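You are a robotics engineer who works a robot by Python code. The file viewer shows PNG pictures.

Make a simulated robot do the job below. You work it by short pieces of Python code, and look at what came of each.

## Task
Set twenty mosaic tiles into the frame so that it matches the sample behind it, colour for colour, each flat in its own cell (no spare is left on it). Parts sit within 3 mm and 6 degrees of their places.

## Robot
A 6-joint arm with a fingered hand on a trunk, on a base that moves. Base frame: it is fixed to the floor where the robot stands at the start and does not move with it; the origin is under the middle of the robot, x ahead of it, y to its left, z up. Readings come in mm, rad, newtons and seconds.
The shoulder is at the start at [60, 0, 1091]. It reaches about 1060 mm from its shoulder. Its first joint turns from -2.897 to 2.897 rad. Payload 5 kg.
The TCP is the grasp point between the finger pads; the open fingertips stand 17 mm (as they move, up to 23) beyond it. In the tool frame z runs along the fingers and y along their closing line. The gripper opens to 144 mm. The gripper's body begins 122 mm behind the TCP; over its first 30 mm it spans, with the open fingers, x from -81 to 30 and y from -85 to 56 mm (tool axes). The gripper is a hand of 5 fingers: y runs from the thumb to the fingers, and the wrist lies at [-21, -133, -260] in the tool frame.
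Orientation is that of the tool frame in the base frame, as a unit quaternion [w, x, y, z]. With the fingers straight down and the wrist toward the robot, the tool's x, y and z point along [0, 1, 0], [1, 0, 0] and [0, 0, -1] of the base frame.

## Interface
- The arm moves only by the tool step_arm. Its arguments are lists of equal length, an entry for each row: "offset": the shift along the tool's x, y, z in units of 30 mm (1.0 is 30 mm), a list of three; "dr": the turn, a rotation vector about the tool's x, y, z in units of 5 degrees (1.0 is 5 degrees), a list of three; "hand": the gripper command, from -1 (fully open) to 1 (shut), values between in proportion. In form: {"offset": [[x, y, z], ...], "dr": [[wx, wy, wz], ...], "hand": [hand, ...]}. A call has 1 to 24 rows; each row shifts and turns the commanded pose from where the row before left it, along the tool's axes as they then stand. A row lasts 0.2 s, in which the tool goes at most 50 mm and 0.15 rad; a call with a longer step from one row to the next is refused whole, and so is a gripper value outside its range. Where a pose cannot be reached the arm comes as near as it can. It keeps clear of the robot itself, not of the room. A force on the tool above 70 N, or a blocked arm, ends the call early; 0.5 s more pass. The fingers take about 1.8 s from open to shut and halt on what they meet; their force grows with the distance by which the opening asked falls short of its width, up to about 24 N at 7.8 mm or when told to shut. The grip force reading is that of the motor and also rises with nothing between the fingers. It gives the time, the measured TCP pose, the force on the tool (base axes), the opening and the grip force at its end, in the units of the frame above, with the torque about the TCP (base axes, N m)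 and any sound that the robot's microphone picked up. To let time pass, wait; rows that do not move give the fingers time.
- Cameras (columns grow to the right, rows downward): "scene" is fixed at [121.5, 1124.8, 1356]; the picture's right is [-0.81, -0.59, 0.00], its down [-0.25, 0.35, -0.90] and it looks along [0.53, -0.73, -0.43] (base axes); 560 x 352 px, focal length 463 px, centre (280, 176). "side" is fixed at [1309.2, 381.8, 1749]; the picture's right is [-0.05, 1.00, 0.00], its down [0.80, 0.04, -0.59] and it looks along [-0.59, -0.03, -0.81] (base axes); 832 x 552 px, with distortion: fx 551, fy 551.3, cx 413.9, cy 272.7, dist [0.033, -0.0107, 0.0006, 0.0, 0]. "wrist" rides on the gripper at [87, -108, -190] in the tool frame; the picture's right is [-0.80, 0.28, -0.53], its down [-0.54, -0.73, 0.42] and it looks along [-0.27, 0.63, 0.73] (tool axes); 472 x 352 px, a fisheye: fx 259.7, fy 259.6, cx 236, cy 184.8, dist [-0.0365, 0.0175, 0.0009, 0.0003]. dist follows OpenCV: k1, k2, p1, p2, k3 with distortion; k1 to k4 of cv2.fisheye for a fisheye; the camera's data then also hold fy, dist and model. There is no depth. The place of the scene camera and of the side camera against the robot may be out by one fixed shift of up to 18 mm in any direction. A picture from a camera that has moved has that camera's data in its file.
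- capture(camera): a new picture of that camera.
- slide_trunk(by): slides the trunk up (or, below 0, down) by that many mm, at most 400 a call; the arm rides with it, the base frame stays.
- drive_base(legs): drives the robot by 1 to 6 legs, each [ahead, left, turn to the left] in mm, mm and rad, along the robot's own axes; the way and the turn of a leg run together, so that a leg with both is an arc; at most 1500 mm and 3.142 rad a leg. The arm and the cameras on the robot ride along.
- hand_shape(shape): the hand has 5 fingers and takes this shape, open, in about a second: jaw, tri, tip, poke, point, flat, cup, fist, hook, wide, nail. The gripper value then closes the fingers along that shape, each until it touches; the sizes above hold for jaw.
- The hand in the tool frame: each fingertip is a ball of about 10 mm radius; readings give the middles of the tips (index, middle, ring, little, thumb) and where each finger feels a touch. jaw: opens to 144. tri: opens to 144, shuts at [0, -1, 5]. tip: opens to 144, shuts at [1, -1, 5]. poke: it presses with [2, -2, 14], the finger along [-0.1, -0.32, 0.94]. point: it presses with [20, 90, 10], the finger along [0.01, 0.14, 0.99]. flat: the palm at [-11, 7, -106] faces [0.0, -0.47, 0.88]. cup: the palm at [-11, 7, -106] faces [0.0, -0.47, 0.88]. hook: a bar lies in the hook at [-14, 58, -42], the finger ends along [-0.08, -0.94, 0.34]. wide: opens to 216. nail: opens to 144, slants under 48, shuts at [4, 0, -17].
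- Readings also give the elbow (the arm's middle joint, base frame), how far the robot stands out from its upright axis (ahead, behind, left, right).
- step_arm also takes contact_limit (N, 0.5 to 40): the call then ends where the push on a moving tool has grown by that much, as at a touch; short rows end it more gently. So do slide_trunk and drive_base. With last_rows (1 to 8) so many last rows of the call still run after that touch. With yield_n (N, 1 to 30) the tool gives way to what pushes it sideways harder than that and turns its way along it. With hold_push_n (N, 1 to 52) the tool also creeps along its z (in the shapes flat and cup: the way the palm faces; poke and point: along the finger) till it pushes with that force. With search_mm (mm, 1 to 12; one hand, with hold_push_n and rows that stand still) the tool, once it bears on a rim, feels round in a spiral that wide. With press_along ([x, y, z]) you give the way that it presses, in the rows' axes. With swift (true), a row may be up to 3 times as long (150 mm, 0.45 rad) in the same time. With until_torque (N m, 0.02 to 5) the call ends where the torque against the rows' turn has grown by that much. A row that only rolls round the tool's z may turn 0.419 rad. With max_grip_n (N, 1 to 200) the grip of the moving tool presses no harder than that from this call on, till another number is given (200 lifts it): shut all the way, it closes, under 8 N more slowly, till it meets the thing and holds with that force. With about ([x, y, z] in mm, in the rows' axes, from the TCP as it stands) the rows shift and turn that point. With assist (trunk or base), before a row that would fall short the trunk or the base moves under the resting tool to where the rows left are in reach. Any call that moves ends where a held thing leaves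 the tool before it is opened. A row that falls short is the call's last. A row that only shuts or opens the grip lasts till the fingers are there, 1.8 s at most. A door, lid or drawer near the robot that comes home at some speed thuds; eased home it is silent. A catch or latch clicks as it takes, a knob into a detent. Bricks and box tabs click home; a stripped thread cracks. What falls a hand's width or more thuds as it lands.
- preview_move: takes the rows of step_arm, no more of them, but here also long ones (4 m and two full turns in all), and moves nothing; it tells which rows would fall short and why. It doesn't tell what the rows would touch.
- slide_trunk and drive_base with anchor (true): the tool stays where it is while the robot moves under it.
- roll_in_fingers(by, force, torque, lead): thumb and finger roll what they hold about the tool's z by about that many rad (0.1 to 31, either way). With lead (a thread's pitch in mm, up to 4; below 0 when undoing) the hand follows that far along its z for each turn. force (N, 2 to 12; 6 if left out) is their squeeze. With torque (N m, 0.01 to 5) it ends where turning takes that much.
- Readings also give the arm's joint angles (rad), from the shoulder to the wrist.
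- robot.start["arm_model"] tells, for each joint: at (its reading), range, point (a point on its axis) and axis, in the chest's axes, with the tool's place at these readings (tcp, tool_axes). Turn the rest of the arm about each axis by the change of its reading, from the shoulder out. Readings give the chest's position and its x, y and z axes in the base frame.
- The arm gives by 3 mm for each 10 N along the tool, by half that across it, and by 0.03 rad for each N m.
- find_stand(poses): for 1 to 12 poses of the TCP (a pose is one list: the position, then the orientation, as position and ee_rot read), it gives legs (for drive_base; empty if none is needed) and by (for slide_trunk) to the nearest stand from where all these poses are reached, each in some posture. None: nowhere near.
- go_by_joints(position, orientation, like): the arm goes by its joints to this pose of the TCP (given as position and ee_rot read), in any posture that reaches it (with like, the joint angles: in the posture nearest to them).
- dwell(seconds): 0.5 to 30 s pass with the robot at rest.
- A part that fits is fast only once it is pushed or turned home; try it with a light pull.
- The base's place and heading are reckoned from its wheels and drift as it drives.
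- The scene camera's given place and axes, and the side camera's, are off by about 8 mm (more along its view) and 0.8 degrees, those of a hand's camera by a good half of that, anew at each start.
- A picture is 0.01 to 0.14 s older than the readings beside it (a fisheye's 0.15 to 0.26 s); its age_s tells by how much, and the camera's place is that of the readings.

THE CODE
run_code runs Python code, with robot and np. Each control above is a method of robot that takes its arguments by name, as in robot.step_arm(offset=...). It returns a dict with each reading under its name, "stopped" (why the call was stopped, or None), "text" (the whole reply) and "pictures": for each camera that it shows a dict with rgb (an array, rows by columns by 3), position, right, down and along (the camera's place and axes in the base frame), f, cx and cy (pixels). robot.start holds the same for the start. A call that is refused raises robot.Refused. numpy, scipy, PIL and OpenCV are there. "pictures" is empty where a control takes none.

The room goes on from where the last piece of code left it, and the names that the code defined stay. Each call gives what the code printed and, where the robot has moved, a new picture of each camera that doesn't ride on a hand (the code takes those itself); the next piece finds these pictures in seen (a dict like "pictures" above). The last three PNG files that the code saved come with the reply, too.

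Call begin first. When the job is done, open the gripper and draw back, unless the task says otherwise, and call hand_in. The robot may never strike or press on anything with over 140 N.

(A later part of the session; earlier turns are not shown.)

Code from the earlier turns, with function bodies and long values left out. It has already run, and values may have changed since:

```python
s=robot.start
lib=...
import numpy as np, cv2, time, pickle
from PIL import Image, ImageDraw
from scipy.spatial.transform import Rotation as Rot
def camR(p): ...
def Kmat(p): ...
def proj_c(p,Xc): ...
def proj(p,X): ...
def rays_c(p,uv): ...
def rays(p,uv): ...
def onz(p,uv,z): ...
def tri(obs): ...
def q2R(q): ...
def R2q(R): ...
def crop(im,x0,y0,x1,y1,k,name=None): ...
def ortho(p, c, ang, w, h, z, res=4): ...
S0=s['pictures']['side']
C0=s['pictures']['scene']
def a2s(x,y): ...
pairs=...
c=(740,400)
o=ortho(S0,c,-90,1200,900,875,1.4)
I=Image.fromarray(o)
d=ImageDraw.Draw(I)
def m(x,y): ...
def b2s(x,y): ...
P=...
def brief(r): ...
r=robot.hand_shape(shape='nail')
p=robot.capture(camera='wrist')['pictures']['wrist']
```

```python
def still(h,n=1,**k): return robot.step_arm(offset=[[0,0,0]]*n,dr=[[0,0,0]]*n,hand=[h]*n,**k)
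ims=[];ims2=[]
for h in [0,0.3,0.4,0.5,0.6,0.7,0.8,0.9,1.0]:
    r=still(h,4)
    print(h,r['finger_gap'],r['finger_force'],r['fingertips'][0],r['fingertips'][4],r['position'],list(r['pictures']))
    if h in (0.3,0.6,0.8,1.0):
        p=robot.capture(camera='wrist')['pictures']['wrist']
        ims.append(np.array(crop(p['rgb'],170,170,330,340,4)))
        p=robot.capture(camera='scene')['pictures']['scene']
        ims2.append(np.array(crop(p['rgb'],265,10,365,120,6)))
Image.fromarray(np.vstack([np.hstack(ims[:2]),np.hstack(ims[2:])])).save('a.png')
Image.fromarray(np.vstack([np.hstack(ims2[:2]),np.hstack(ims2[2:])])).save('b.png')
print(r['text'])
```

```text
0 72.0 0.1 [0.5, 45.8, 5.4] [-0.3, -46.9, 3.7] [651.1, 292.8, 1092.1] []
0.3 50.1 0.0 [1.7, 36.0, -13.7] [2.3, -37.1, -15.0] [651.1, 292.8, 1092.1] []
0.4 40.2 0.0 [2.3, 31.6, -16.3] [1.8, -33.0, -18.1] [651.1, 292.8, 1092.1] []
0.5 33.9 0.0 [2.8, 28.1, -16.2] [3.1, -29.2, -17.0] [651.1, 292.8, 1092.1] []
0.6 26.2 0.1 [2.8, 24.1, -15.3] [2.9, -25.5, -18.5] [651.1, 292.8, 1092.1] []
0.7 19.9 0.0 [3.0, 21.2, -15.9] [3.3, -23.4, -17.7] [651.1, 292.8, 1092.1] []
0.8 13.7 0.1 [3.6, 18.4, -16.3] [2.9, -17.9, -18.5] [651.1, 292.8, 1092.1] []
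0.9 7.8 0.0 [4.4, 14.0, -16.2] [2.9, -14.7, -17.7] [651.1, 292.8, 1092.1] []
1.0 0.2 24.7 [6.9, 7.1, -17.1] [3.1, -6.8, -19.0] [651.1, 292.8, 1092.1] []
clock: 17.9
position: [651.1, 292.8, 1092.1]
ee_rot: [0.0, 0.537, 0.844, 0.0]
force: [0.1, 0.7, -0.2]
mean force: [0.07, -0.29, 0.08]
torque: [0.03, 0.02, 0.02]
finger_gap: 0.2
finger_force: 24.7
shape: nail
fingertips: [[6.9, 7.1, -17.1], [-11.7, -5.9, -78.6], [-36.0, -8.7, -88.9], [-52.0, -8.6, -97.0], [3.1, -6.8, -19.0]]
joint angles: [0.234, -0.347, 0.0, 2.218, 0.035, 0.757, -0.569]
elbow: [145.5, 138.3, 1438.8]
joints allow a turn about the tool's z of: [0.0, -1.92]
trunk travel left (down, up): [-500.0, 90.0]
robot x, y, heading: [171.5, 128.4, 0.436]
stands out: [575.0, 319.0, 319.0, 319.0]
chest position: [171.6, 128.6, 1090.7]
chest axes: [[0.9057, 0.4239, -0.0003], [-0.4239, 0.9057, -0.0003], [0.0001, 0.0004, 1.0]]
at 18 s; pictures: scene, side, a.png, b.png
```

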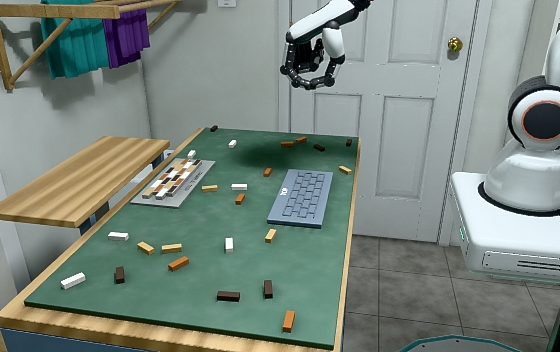

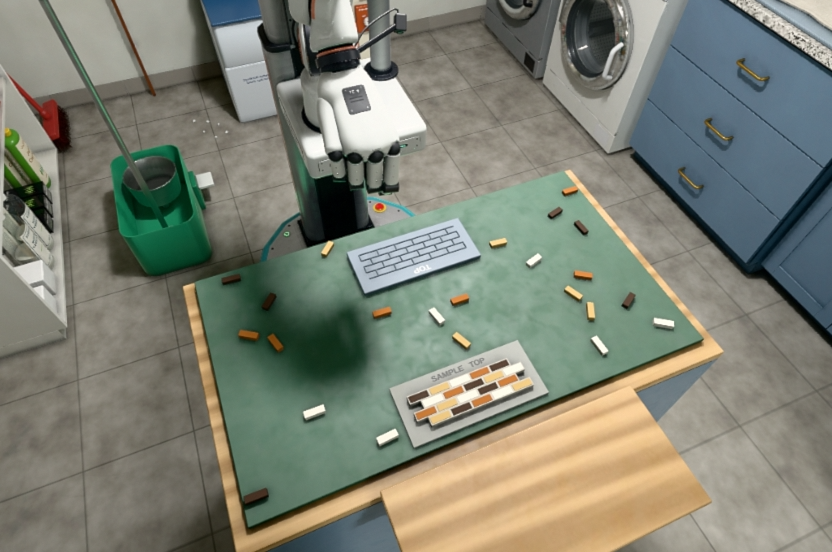

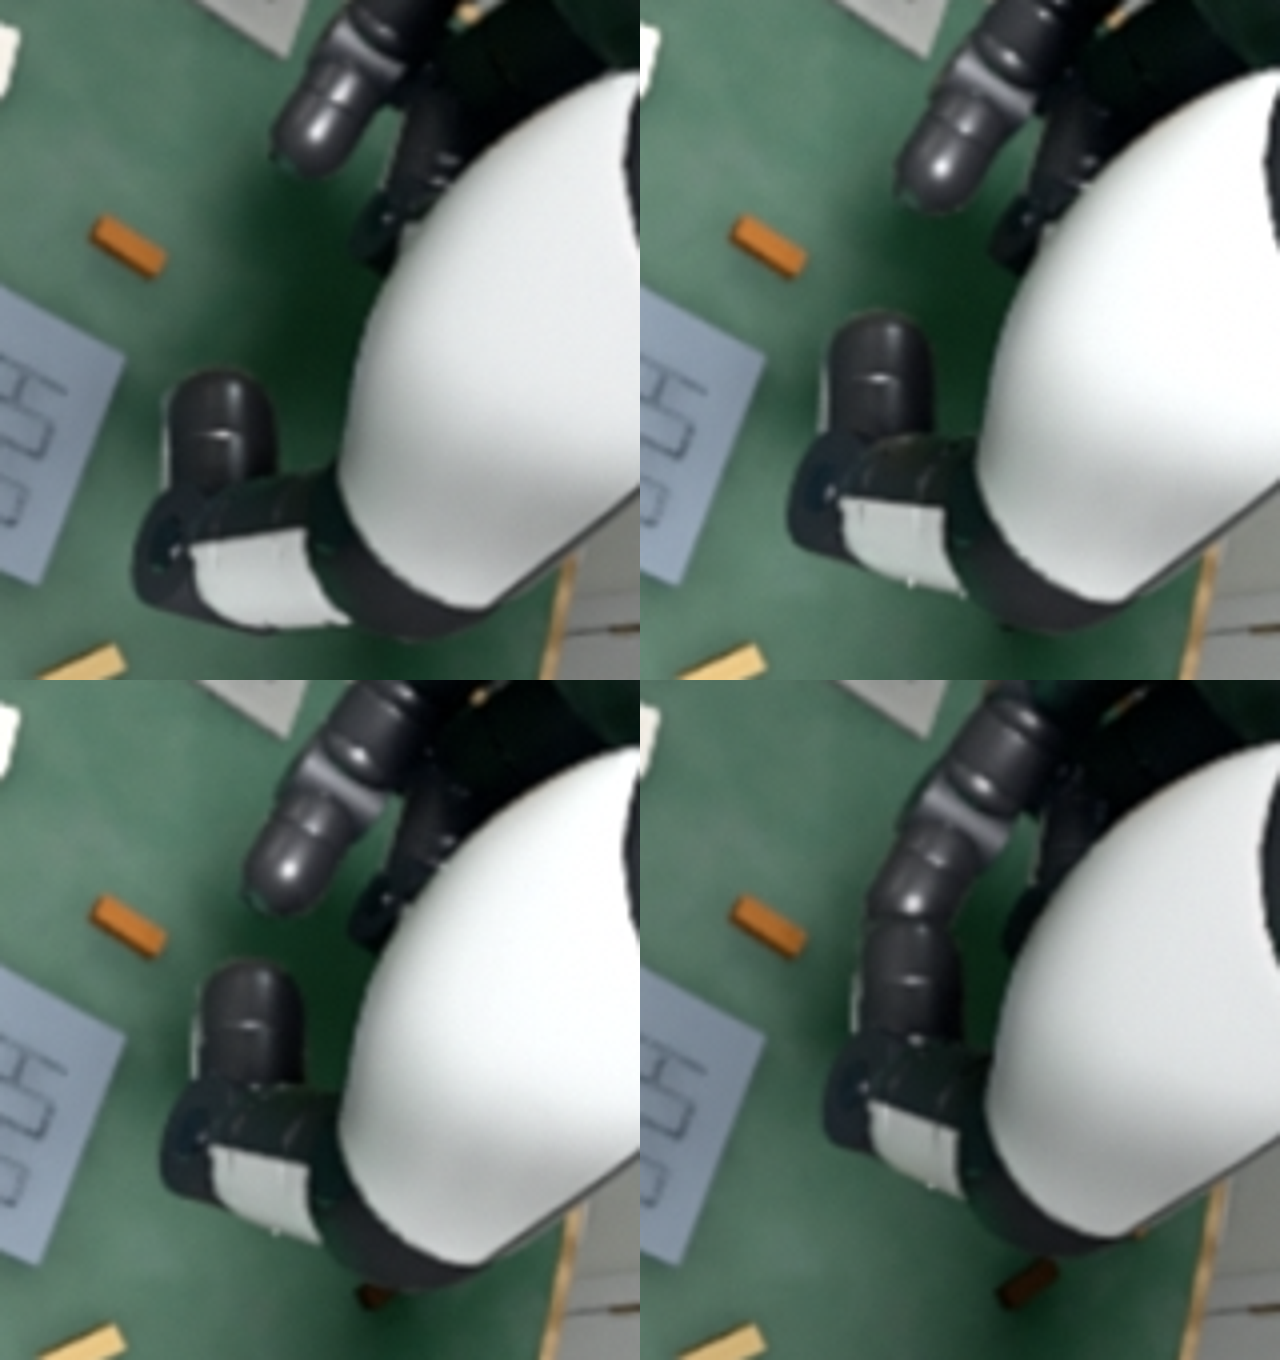

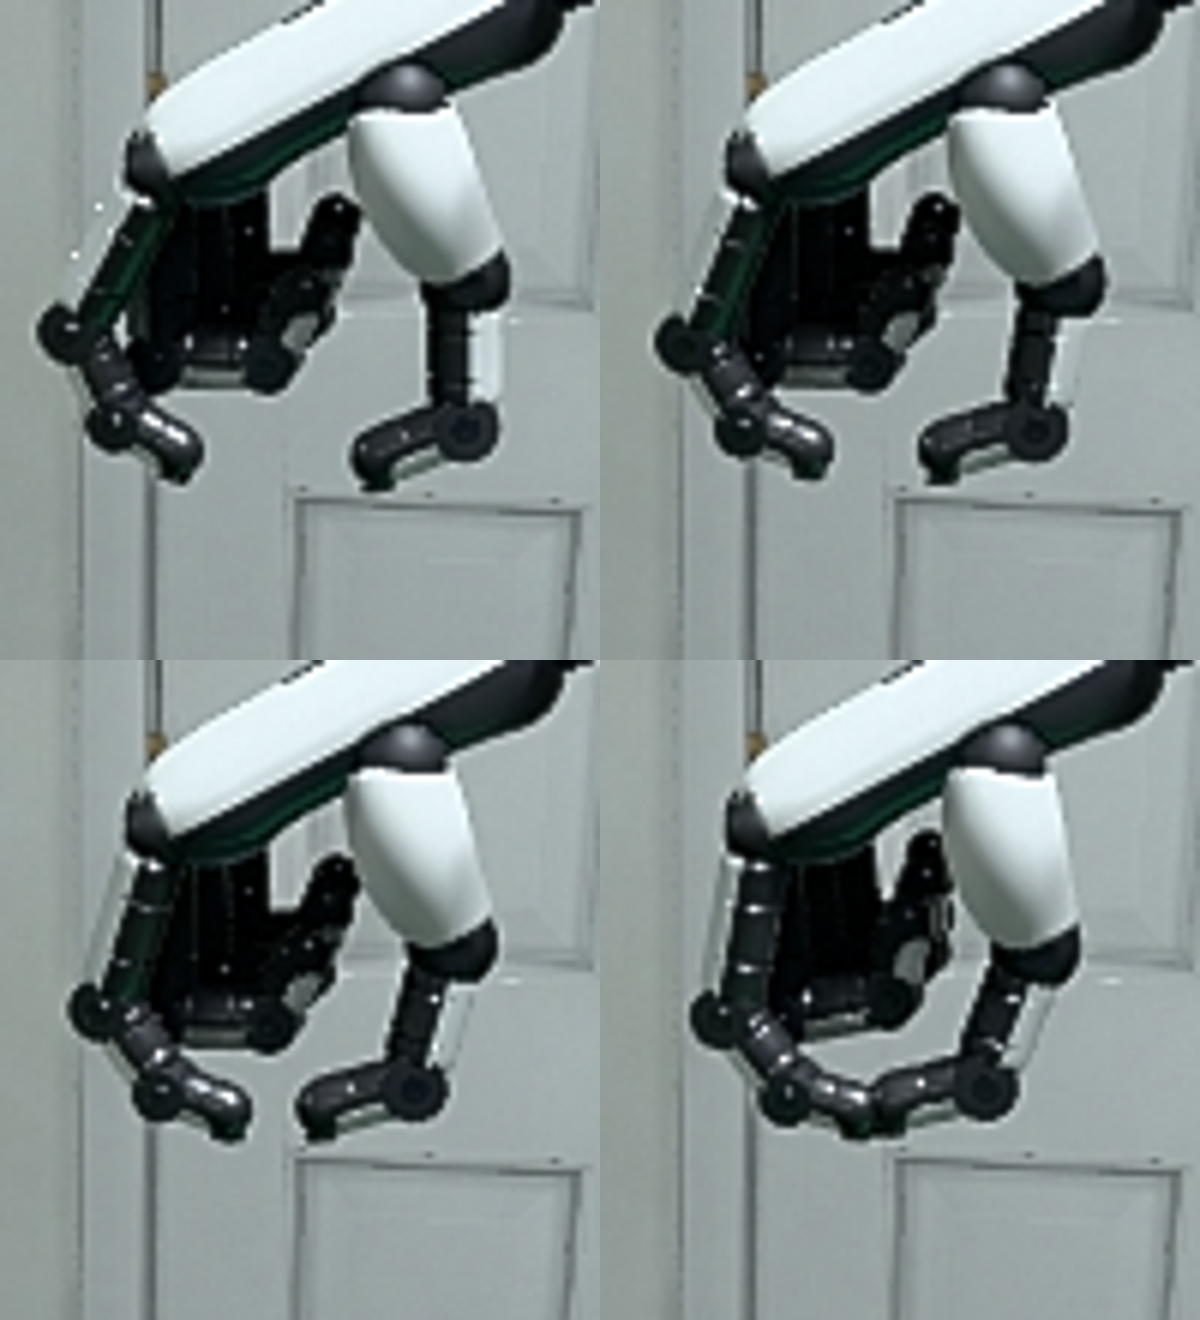

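```python
r=still(0.2,4)
r=robot.hand_shape(shape='tip')
ims=[];ims2=[]
for h in [0,0.3,0.4,0.5,0.6,0.7,0.8,0.9,1.0]:
    r=still(h,4)
    print(h,r['finger_gap'],r['finger_force'],r['fingertips'][0],r['fingertips'][4],r['position'],list(r['pictures']))
    if h in (0.3,0.5,0.8,1.0):
        p=robot.capture(camera='wrist')['pictures']['wrist']
        ims.append(np.array(crop(p['rgb'],170,170,330,340,4)))
        p=robot.capture(camera='scene')['pictures']['scene']
        ims2.append(np.array(crop(p['rgb'],265,10,365,120,6)))
Image.fromarray(np.vstack([np.hstack(ims[:2]),np.hstack(ims[2:])])).save('a.png')
Image.fromarray(np.vstack([np.hstack(ims2[:2]),np.hstack(ims2[2:])])).save('b.png')
r=still(0.5,4)
print(r['text'])
```

```text
0 71.0 0.0 [0.4, 45.8, 6.2] [-0.7, -47.1, 4.6] [651.1, 292.8, 1092.1] []
0.3 51.5 0.0 [0.4, 33.8, 5.0] [0.0, -36.2, 3.8] [651.1, 292.8, 1092.1] []
0.4 43.2 0.1 [-1.2, 31.9, 6.3] [0.0, -32.4, 3.8] [651.1, 292.8, 1092.1] []
0.5 34.5 0.0 [-0.1, 28.0, 5.3] [-0.2, -29.1, 3.4] [651.1, 292.8, 1092.1] []
0.6 27.6 0.1 [0.3, 24.4, 6.3] [0.6, -26.6, 4.1] [651.1, 292.8, 1092.1] []
0.7 20.8 0.1 [0.7, 20.9, 5.8] [0.0, -21.5, 3.4] [651.1, 292.8, 1092.1] []
0.8 13.6 0.0 [1.8, 17.0, 6.3] [-0.4, -18.1, 4.6] [651.1, 292.8, 1092.1] []
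0.9 6.5 0.0 [0.7, 12.5, 5.5] [0.4, -14.9, 5.3] [651.1, 292.8, 1092.1] []
1.0 0.0 23.7 [2.0, 6.6, 6.4] [-0.6, -7.0, 3.5] [651.1, 292.8, 1092.1] []
clock: 41.0
position: [651.1, 292.8, 1092.1]
ee_rot: [0.0, 0.537, 0.844, 0.0]
force: [0.2, 0.0, 0.6]
mean force: [-0.04, 0.09, -0.29]
torque: [-0.04, 0.0, 0.01]
finger_gap: 32.6
finger_force: 0.1
shape: tip
fingertips: [[0.0, 27.0, 5.8], [-11.9, -5.4, -66.6], [-34.8, -10.1, -79.2], [-50.8, -12.0, -88.5], [-0.7, -30.7, 4.9]]
joint angles: [0.234, -0.347, 0.0, 2.218, 0.035, 0.757, -0.569]
elbow: [145.5, 138.3, 1438.8]
joints allow a turn about the tool's z of: [0.0, -1.92]
trunk travel left (down, up): [-500.0, 90.0]
robot x, y, heading: [171.5, 128.4, 0.436]
stands out: [568.0, 319.0, 319.0, 319.0]
chest position: [171.6, 128.6, 1090.7]
chest axes: [[0.9057, 0.4239, -0.0003], [-0.4239, 0.9057, -0.0003], [0.0001, 0.0004, 1.0]]
at 41 s; pictures: scene, side, a.png, b.png
```

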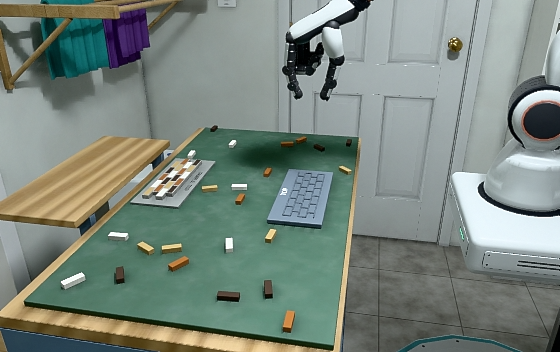

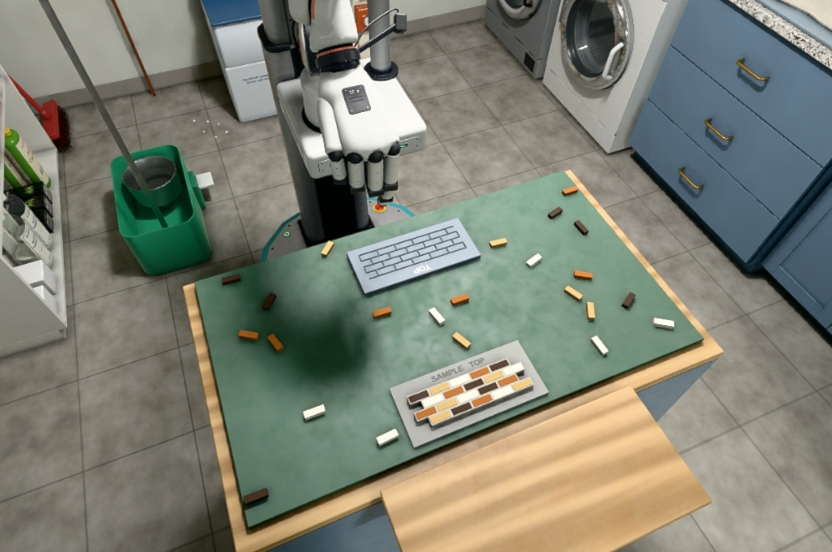

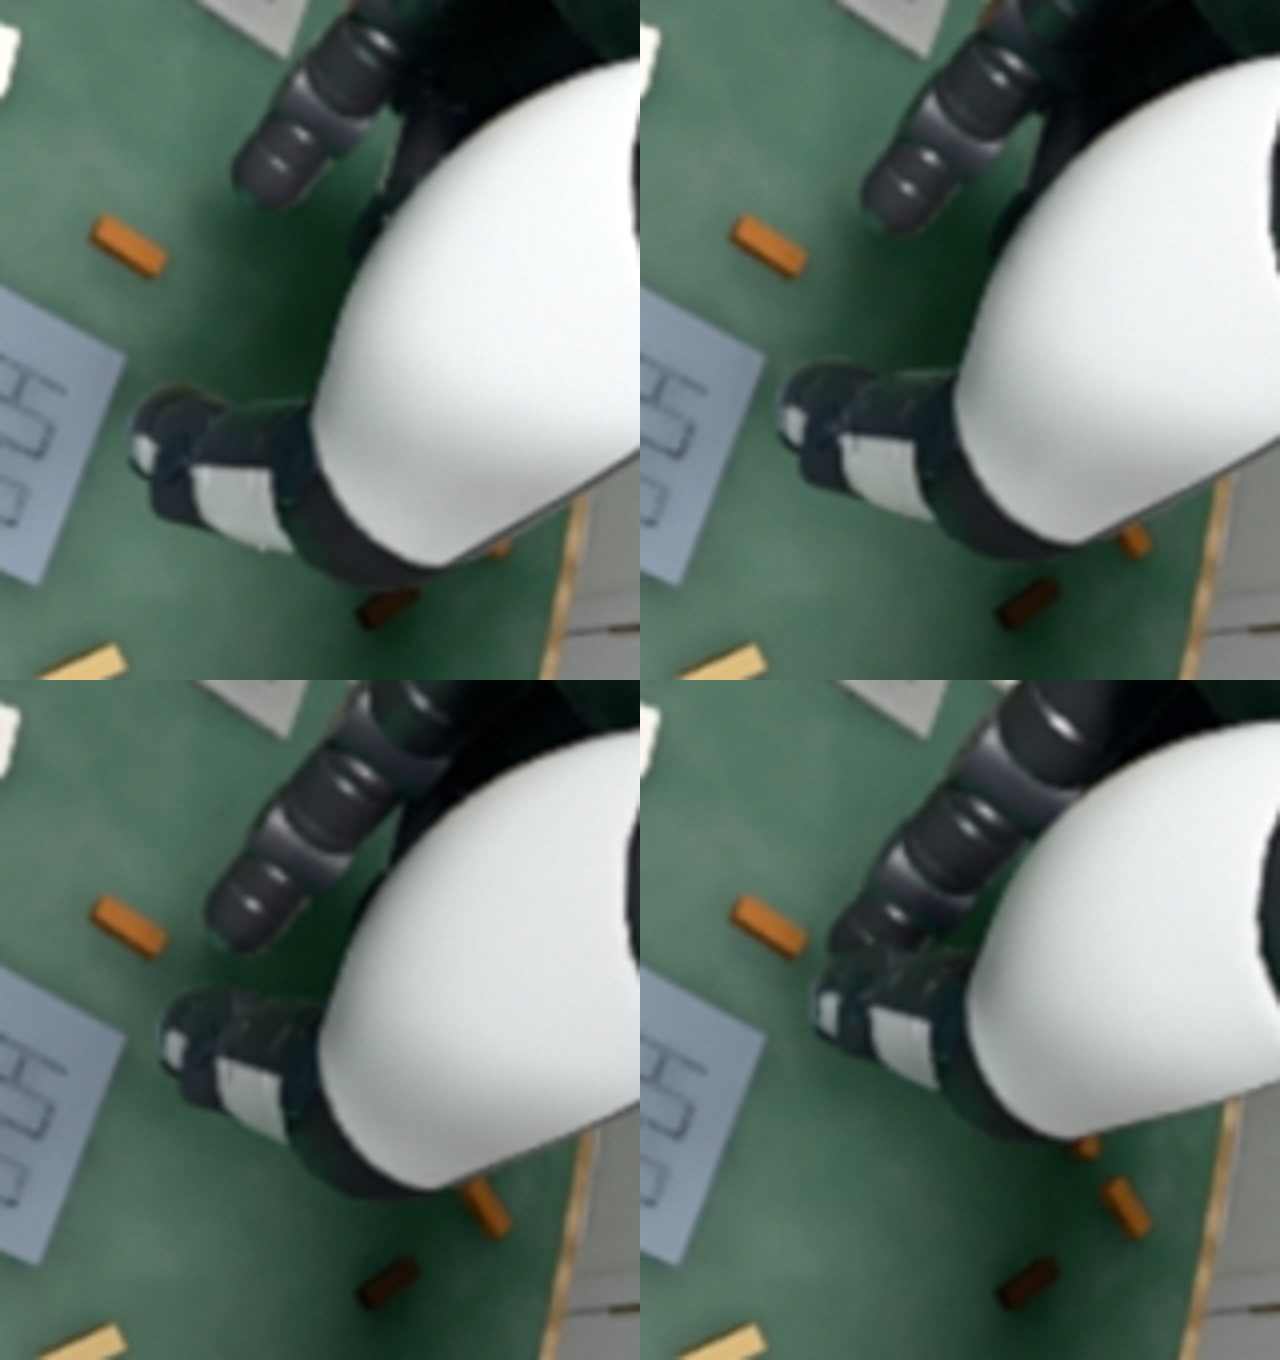

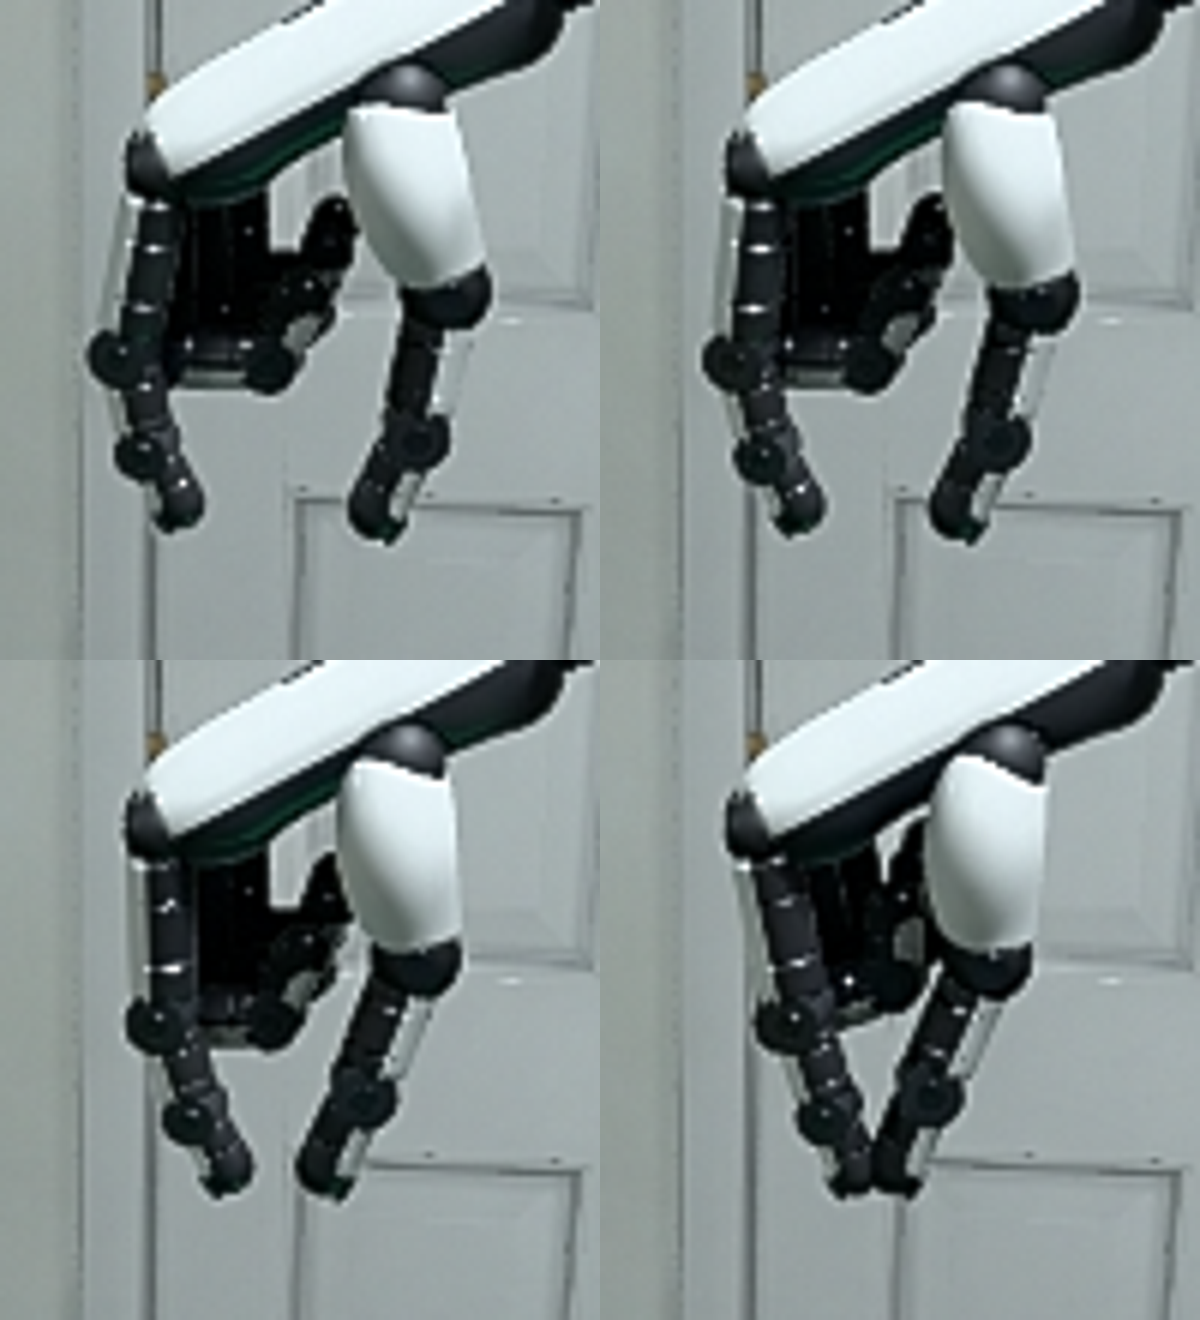

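```python
lib2 = r'''
ST={'r':None,'hand':0.5}
def Ryaw(deg):
    a=np.radians(deg); return np.array([[-np.sin(a),np.cos(a),0],[np.cos(a),np.sin(a),0],[0,0,-1.]])
def pose(r=None):
    r=r or ST['r']; return np.array(r['position'],float),q2R(r['ee_rot'])
def yawof(R): return np.degrees(np.arctan2(R[1,1],R[0,1]))
def mkrows(p0,R0,p1,R1,step=40,astep=0.12,n=None):
    rv=Rot.from_matrix(R0.T@R1).as_rotvec()
    if n is None: n=int(max(1,np.ceil(np.linalg.norm(p1-p0)/step),np.ceil(np.linalg.norm(rv)/astep)))
    off=[];dr=[];R=R0.copy()
    for i in range(n):
        off.append((R.T@(p1-p0)/n/30).tolist()); dr.append((np.degrees(rv/n)/5).tolist())
        R=R@Rot.from_rotvec(rv/n).as_matrix()
    return off,dr
def sa(off,dr,hand=None,**k):
    if hand is None: hand=ST['hand']
    hs=list(hand) if hasattr(hand,'__len__') else [hand]*len(off)
    r=robot.step_arm(offset=off,dr=dr,hand=[float(h) for h in hs],**k); ST['r']=r; ST['hand']=hs[-1]
    return r
def still(h=None,n=1,**k): return sa([[0,0,0]]*n,[[0,0,0]]*n,h,**k)
def brief(r=None):
    r=r or ST['r']; p,R=pose(r)
    print('t',r['clock'],'pos',r['position'],'yaw %.1f'%yawof(R),'z',np.round(R[:2,2],3),'F',r.get('mean force',r['force']),'gap',r['finger_gap'],'ff',r['finger_force'],'stop',r['stopped'])
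'''
open('lib2.py','w').write(lib2); exec(lib2)
r=still(0.5,1)
p0,R0=pose()
for dy in [-150,-120,-90,-60,-30,30,60,90,120,150]:
    n=12
    off,dr=mkrows(p0,R0,np.array([618,347,950.]),Ryaw(25+dy),n=n)
    rr=robot.preview_move(offset=off,dr=dr,hand=[0.5]*n)
    print(dy,rr['text'])
```

```text
-150 every row is in reach
fingertips at the last pose, as now bent (base frame): [[602.0, 326.0, 945.0], [611.0, 359.0, 1018.0], [595.0, 376.0, 1030.0], [583.0, 387.0, 1039.0], [635.0, 372.0, 946.0]]
-120 every row is in reach
fingertips at the last pose, as now bent (base frame): [[615.0, 321.0, 945.0], [606.0, 354.0, 1018.0], [584.0, 361.0, 1030.0], [568.0, 364.0, 1039.0], [620.0, 378.0, 946.0]]
-90 every row is in reach
fingertips at the last pose, as now bent (base frame): [[629.0, 323.0, 945.0], [605.0, 347.0, 1018.0], [582.0, 342.0, 1030.0], [567.0, 337.0, 1039.0], [605.0, 375.0, 946.0]]
-60 every row is in reach
fingertips at the last pose, as now bent (base frame): [[640.0, 332.0, 945.0], [607.0, 341.0, 1018.0], [590.0, 325.0, 1030.0], [579.0, 313.0, 1039.0], [593.0, 365.0, 946.0]]
-30 every row is in reach
fingertips at the last pose, as now bent (base frame): [[645.0, 345.0, 945.0], [612.0, 336.0, 1018.0], [605.0, 314.0, 1030.0], [601.0, 298.0, 1039.0], [588.0, 350.0, 946.0]]
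30 every row is in reach
fingertips at the last pose, as now bent (base frame): [[633.0, 370.0, 945.0], [625.0, 337.0, 1018.0], [641.0, 320.0, 1030.0], [653.0, 309.0, 1039.0], [600.0, 323.0, 946.0]]
60 every row is in reach
fingertips at the last pose, as now bent (base frame): [[620.0, 374.0, 945.0], [629.0, 342.0, 1018.0], [652.0, 335.0, 1030.0], [668.0, 331.0, 1039.0], [615.0, 318.0, 946.0]]
90 every row is in reach
fingertips at the last pose, as now bent (base frame): [[606.0, 372.0, 945.0], [631.0, 348.0, 1018.0], [654.0, 353.0, 1030.0], [669.0, 358.0, 1039.0], [630.0, 320.0, 946.0]]
120 every row is in reach
fingertips at the last pose, as now bent (base frame): [[596.0, 363.0, 945.0], [629.0, 355.0, 1018.0], [646.0, 371.0, 1030.0], [657.0, 383.0, 1039.0], [642.0, 330.0, 946.0]]
150 would fall short: row 10, 11, 12 (row 10: joint 6 at its end (1 is at the shoulder); short by 3.0 mm and 0.07 rad; another posture of the arm reaches the last pose; with assist the robot looks for a place from which the rows are in reach)
fingertips at the last pose, as now bent (base frame): [[591.0, 350.0, 945.0], [624.0, 359.0, 1018.0], [631.0, 382.0, 1030.0], [634.0, 398.0, 1039.0], [648.0, 345.0, 946.0]]
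at 41 s; pictures: scene, side
```

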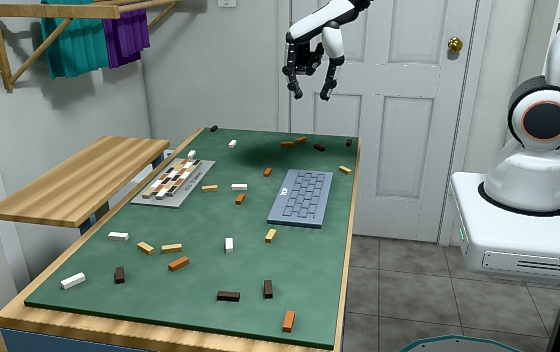

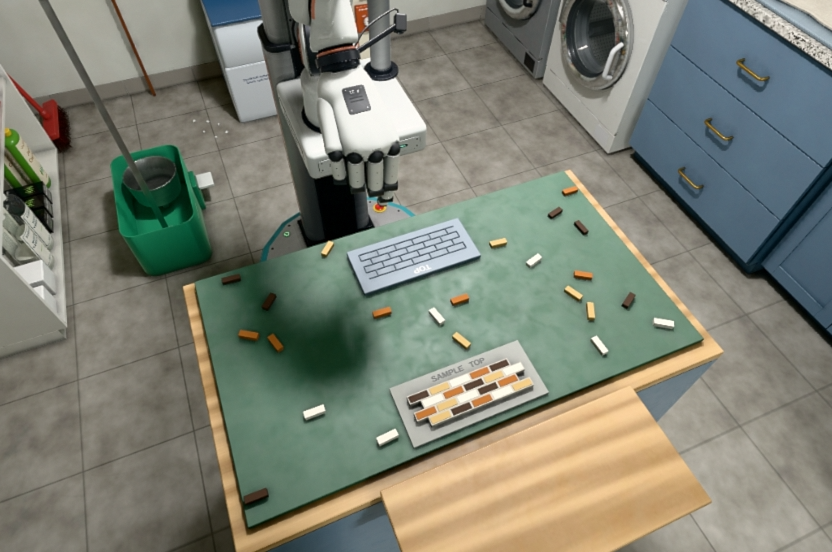

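```python
lib3 = r'''
def goto(p,R,hand=None,step=40,astep=0.12,fix=0,tol=0.3,hold=1,**k):
    if np.isscalar(R): R=Ryaw(R)
    p=np.array(p,float)
    p0,R0=pose(); off,dr=mkrows(p0,R0,p,R,step,astep)
    off+= [[0,0,0]]*hold; dr+=[[0,0,0]]*hold
    for i in range(0,len(off),24):
        r=sa(off[i:i+24],dr[i:i+24],hand,**k)
        if r['stopped']: print('STOP',r['stopped']); return r
    for j in range(fix):
        p0,R0=pose()
        if np.linalg.norm(p-p0)<tol and Rot.from_matrix(R0.T@R).magnitude()<0.004: break
        off,dr=mkrows(p0,R0,p,R)
        r=sa(off+[[0,0,0]],dr+[[0,0,0]],hand,**k)
    return r
PICS=[]
def snap(cam='wrist',n=1):
    acc=None
    for i in range(n):
        r=robot.capture(camera=cam); p=dict(r['pictures'][cam])
        acc=p['rgb'].astype(np.float32) if acc is None else acc+p['rgb']
    p['rgb']=np.clip(acc/n+0.5,0,255).astype(np.uint8)
    rr=r if 'position' in r else ST['r']
    p['tcp']=np.array(rr['position'],float); p['q']=rr['ee_rot']; p['joints']=rr.get('joint angles'); p['tips']=rr.get('fingertips'); p['gap']=rr.get('finger_gap')
    p['id']=len(PICS); p['cam']=cam
    PICS.append(p); return p
A25=np.radians(25.0); EU=np.array([np.cos(A25),np.sin(A25),0]); EV=np.array([-np.sin(A25),np.cos(A25),0]); EZ=np.array([0,0,1.])
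def big(p,name,k=3): Image.fromarray(p['rgb']).resize((p['rgb'].shape[1]*k,p['rgb'].shape[0]*k),Image.BICUBIC).save(name)
'''
open('lib3.py','w').write(lib3); exec(lib3)
FC=np.array([618,347,0.])
tgt=FC-20*EV+10*EU+[0,0,950]
print(tgt)
r=goto(tgt,25); brief()
r=still(None,2); brief()
r=goto(tgt,25); brief()
r=still(None,2); brief()
print(r['text'])
p=snap(); big(p,'a.png')
print(list(robot.capture(camera='wrist').keys()))
```

```text
[635.52 333.1  950.  ]
t 42.6 pos [634.5, 334.8, 951.8] yaw 25.1 z [-0. -0.] F [0.0, 0.0, -0.2] gap 33.1 ff 0.0 stop None
t 43.1 pos [634.4, 335.0, 951.8] yaw 25.1 z [0. 0.] F [-0.09, 0.43, -0.09] gap 33.1 ff 0.1 stop None
t 43.6 pos [634.8, 333.4, 947.7] yaw 25.1 z [-0. -0.] F [0.8, 0.1, 0.5] gap 33.1 ff 0.0 stop None
t 44.1 pos [634.7, 333.4, 947.8] yaw 25.1 z [0. 0.] F [0.32, 0.1, -0.46] gap 33.1 ff 0.0 stop None
clock: 44.1
position: [634.7, 333.4, 947.8]
ee_rot: [0.0, 0.537, 0.844, 0.0]
force: [0.1, 0.2, 0.2]
mean force: [0.32, 0.1, -0.46]
torque: [-0.02, -0.02, -0.02]
finger_gap: 33.1
finger_force: 0.0
shape: tip
fingertips: [[0.0, 27.0, 5.8], [-11.9, -5.4, -66.6], [-34.8, -10.1, -79.2], [-50.8, -12.0, -88.5], [-0.7, -30.7, 4.9]]
joint angles: [0.101, -0.173, 0.0, 2.45, 0.201, 0.265, -0.408]
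elbow: [203.7, 147.3, 1448.3]
joints allow a turn about the tool's z of: [0.0, 0.0]
trunk travel left (down, up): [-500.0, 90.0]
robot x, y, heading: [171.5, 128.4, 0.436]
stands out: [571.0, 319.0, 319.0, 319.0]
chest position: [171.7, 128.7, 1090.7]
chest axes: [[0.9057, 0.4239, -0.0004], [-0.4239, 0.9057, -0.0004], [0.0002, 0.0005, 1.0]]
['stopped', 'text', 'taken', 'pictures']
at 44 s; pictures: scene, side, a.png
```

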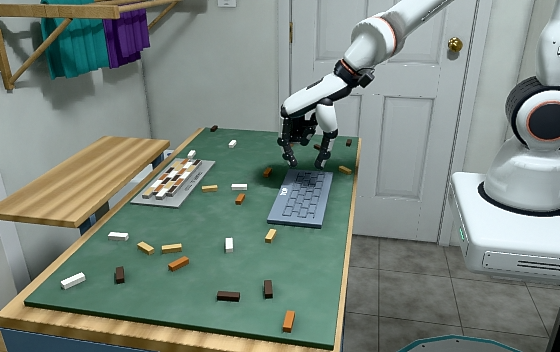

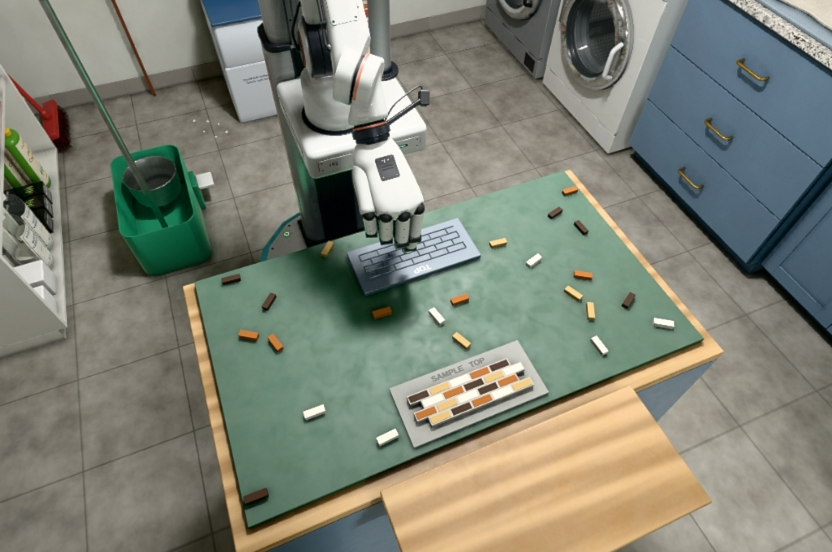

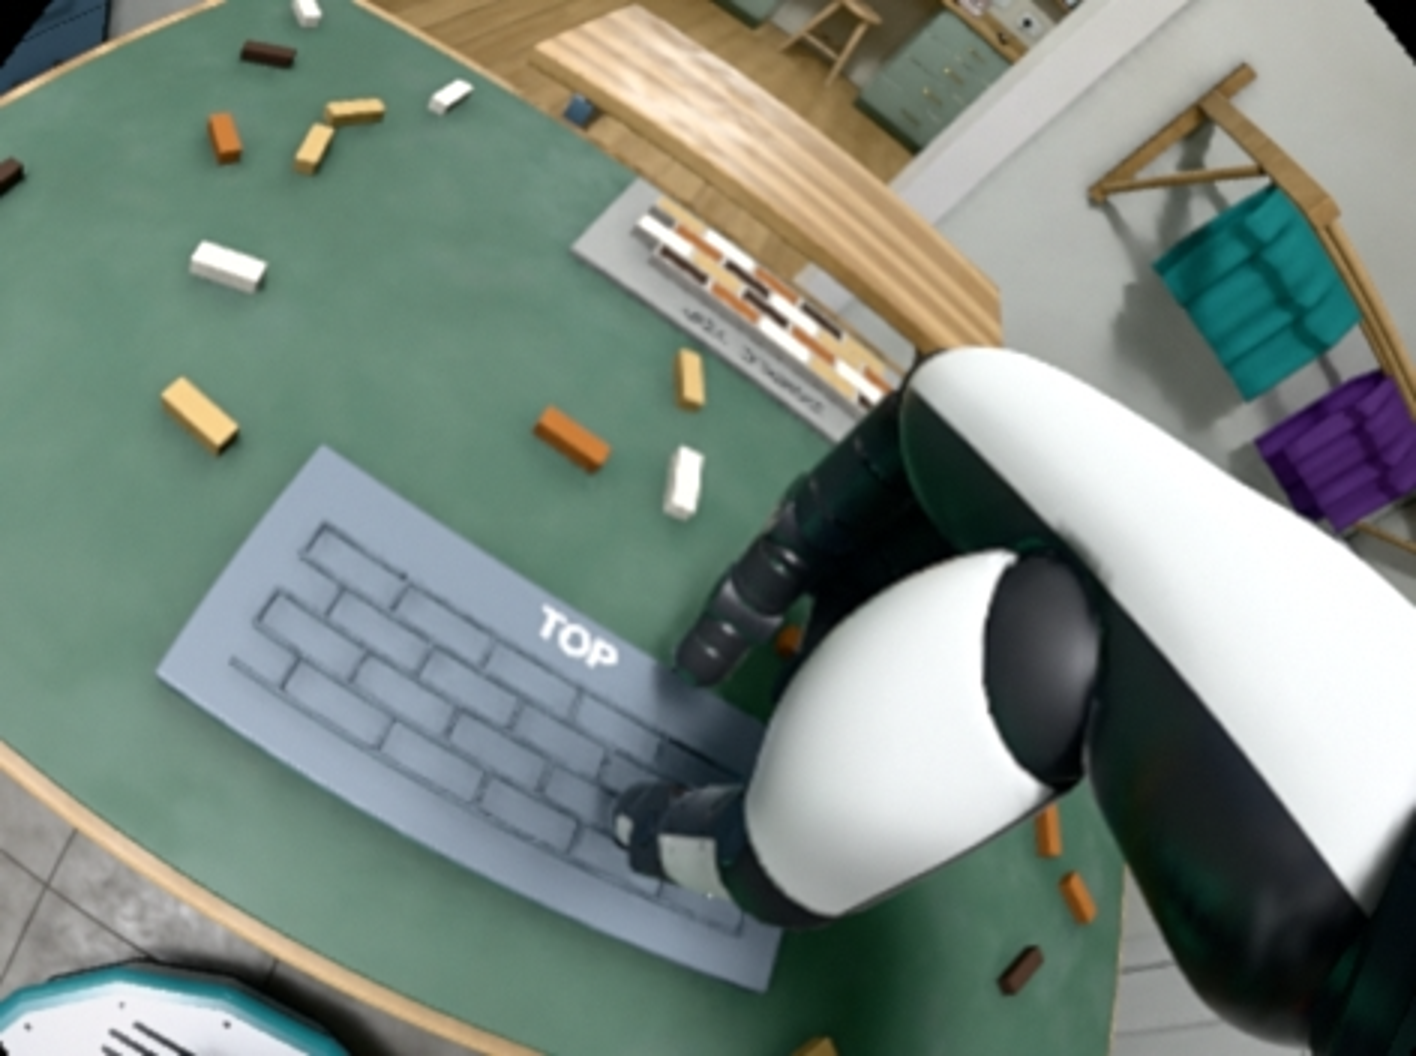

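```python
r=goto(tgt+[0,0,30],25); brief()
r=robot.slide_trunk(by=-170,anchor=True); ST['r']=r
print(r['text'])
r=goto(FC-130*EV+90*EU+[0,0,925],25); brief()
t=time.time(); p=snap(n=6); print(time.time()-t); big(p,'a.png')
print(robot.capture(camera='wrist')['taken'])
p1=snap(); p2=snap(); print(np.std(p1['rgb'].astype(float)-p2['rgb']), p1['position'],p2['position'])
```

```text
t 44.8 pos [639.4, 335.8, 980.3] yaw 25.1 z [0. 0.] F [0.4, -0.7, 0.7] gap 33.1 ff 0.0 stop None
clock: 48.0
position: [638.7, 334.8, 981.3]
ee_rot: [0.0, 0.537, 0.844, 0.0]
force: [-0.6, -0.7, 0.5]
torque: [-0.01, 0.01, 0.02]
finger_gap: 33.1
finger_force: 0.0
shape: tip
fingertips: [[0.0, 27.0, 5.8], [-11.9, -5.4, -66.6], [-34.8, -10.1, -79.2], [-50.8, -12.0, -88.5], [-0.7, -30.7, 4.9]]
joint angles: [0.099, -0.372, 0.0, 2.096, -0.152, 0.904, -0.38]
elbow: [139.9, 120.6, 1266.5]
trunk travel left (down, up): [-330.0, 260.0]
robot x, y, heading: [171.5, 128.4, 0.436]
stands out: [575.0, 319.0, 319.0, 319.0]
chest position: [171.9, 127.7, 922.9]
chest axes: [[0.9057, 0.4239, -0.0003], [-0.4239, 0.9057, -0.0004], [0.0001, 0.0004, 1.0]]
t 49.3 pos [753.7, 265.7, 924.4] yaw 24.9 z [-0.  0.] F [-0.7, 0.0, -0.3] gap 33.1 ff 0.0 stop None
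4.58146071434021

1.121558756251449 [ 621.   299.6 1115. ] [ 621.   299.6 1115. ]
at 49 s; pictures: scene, side, a.png
```

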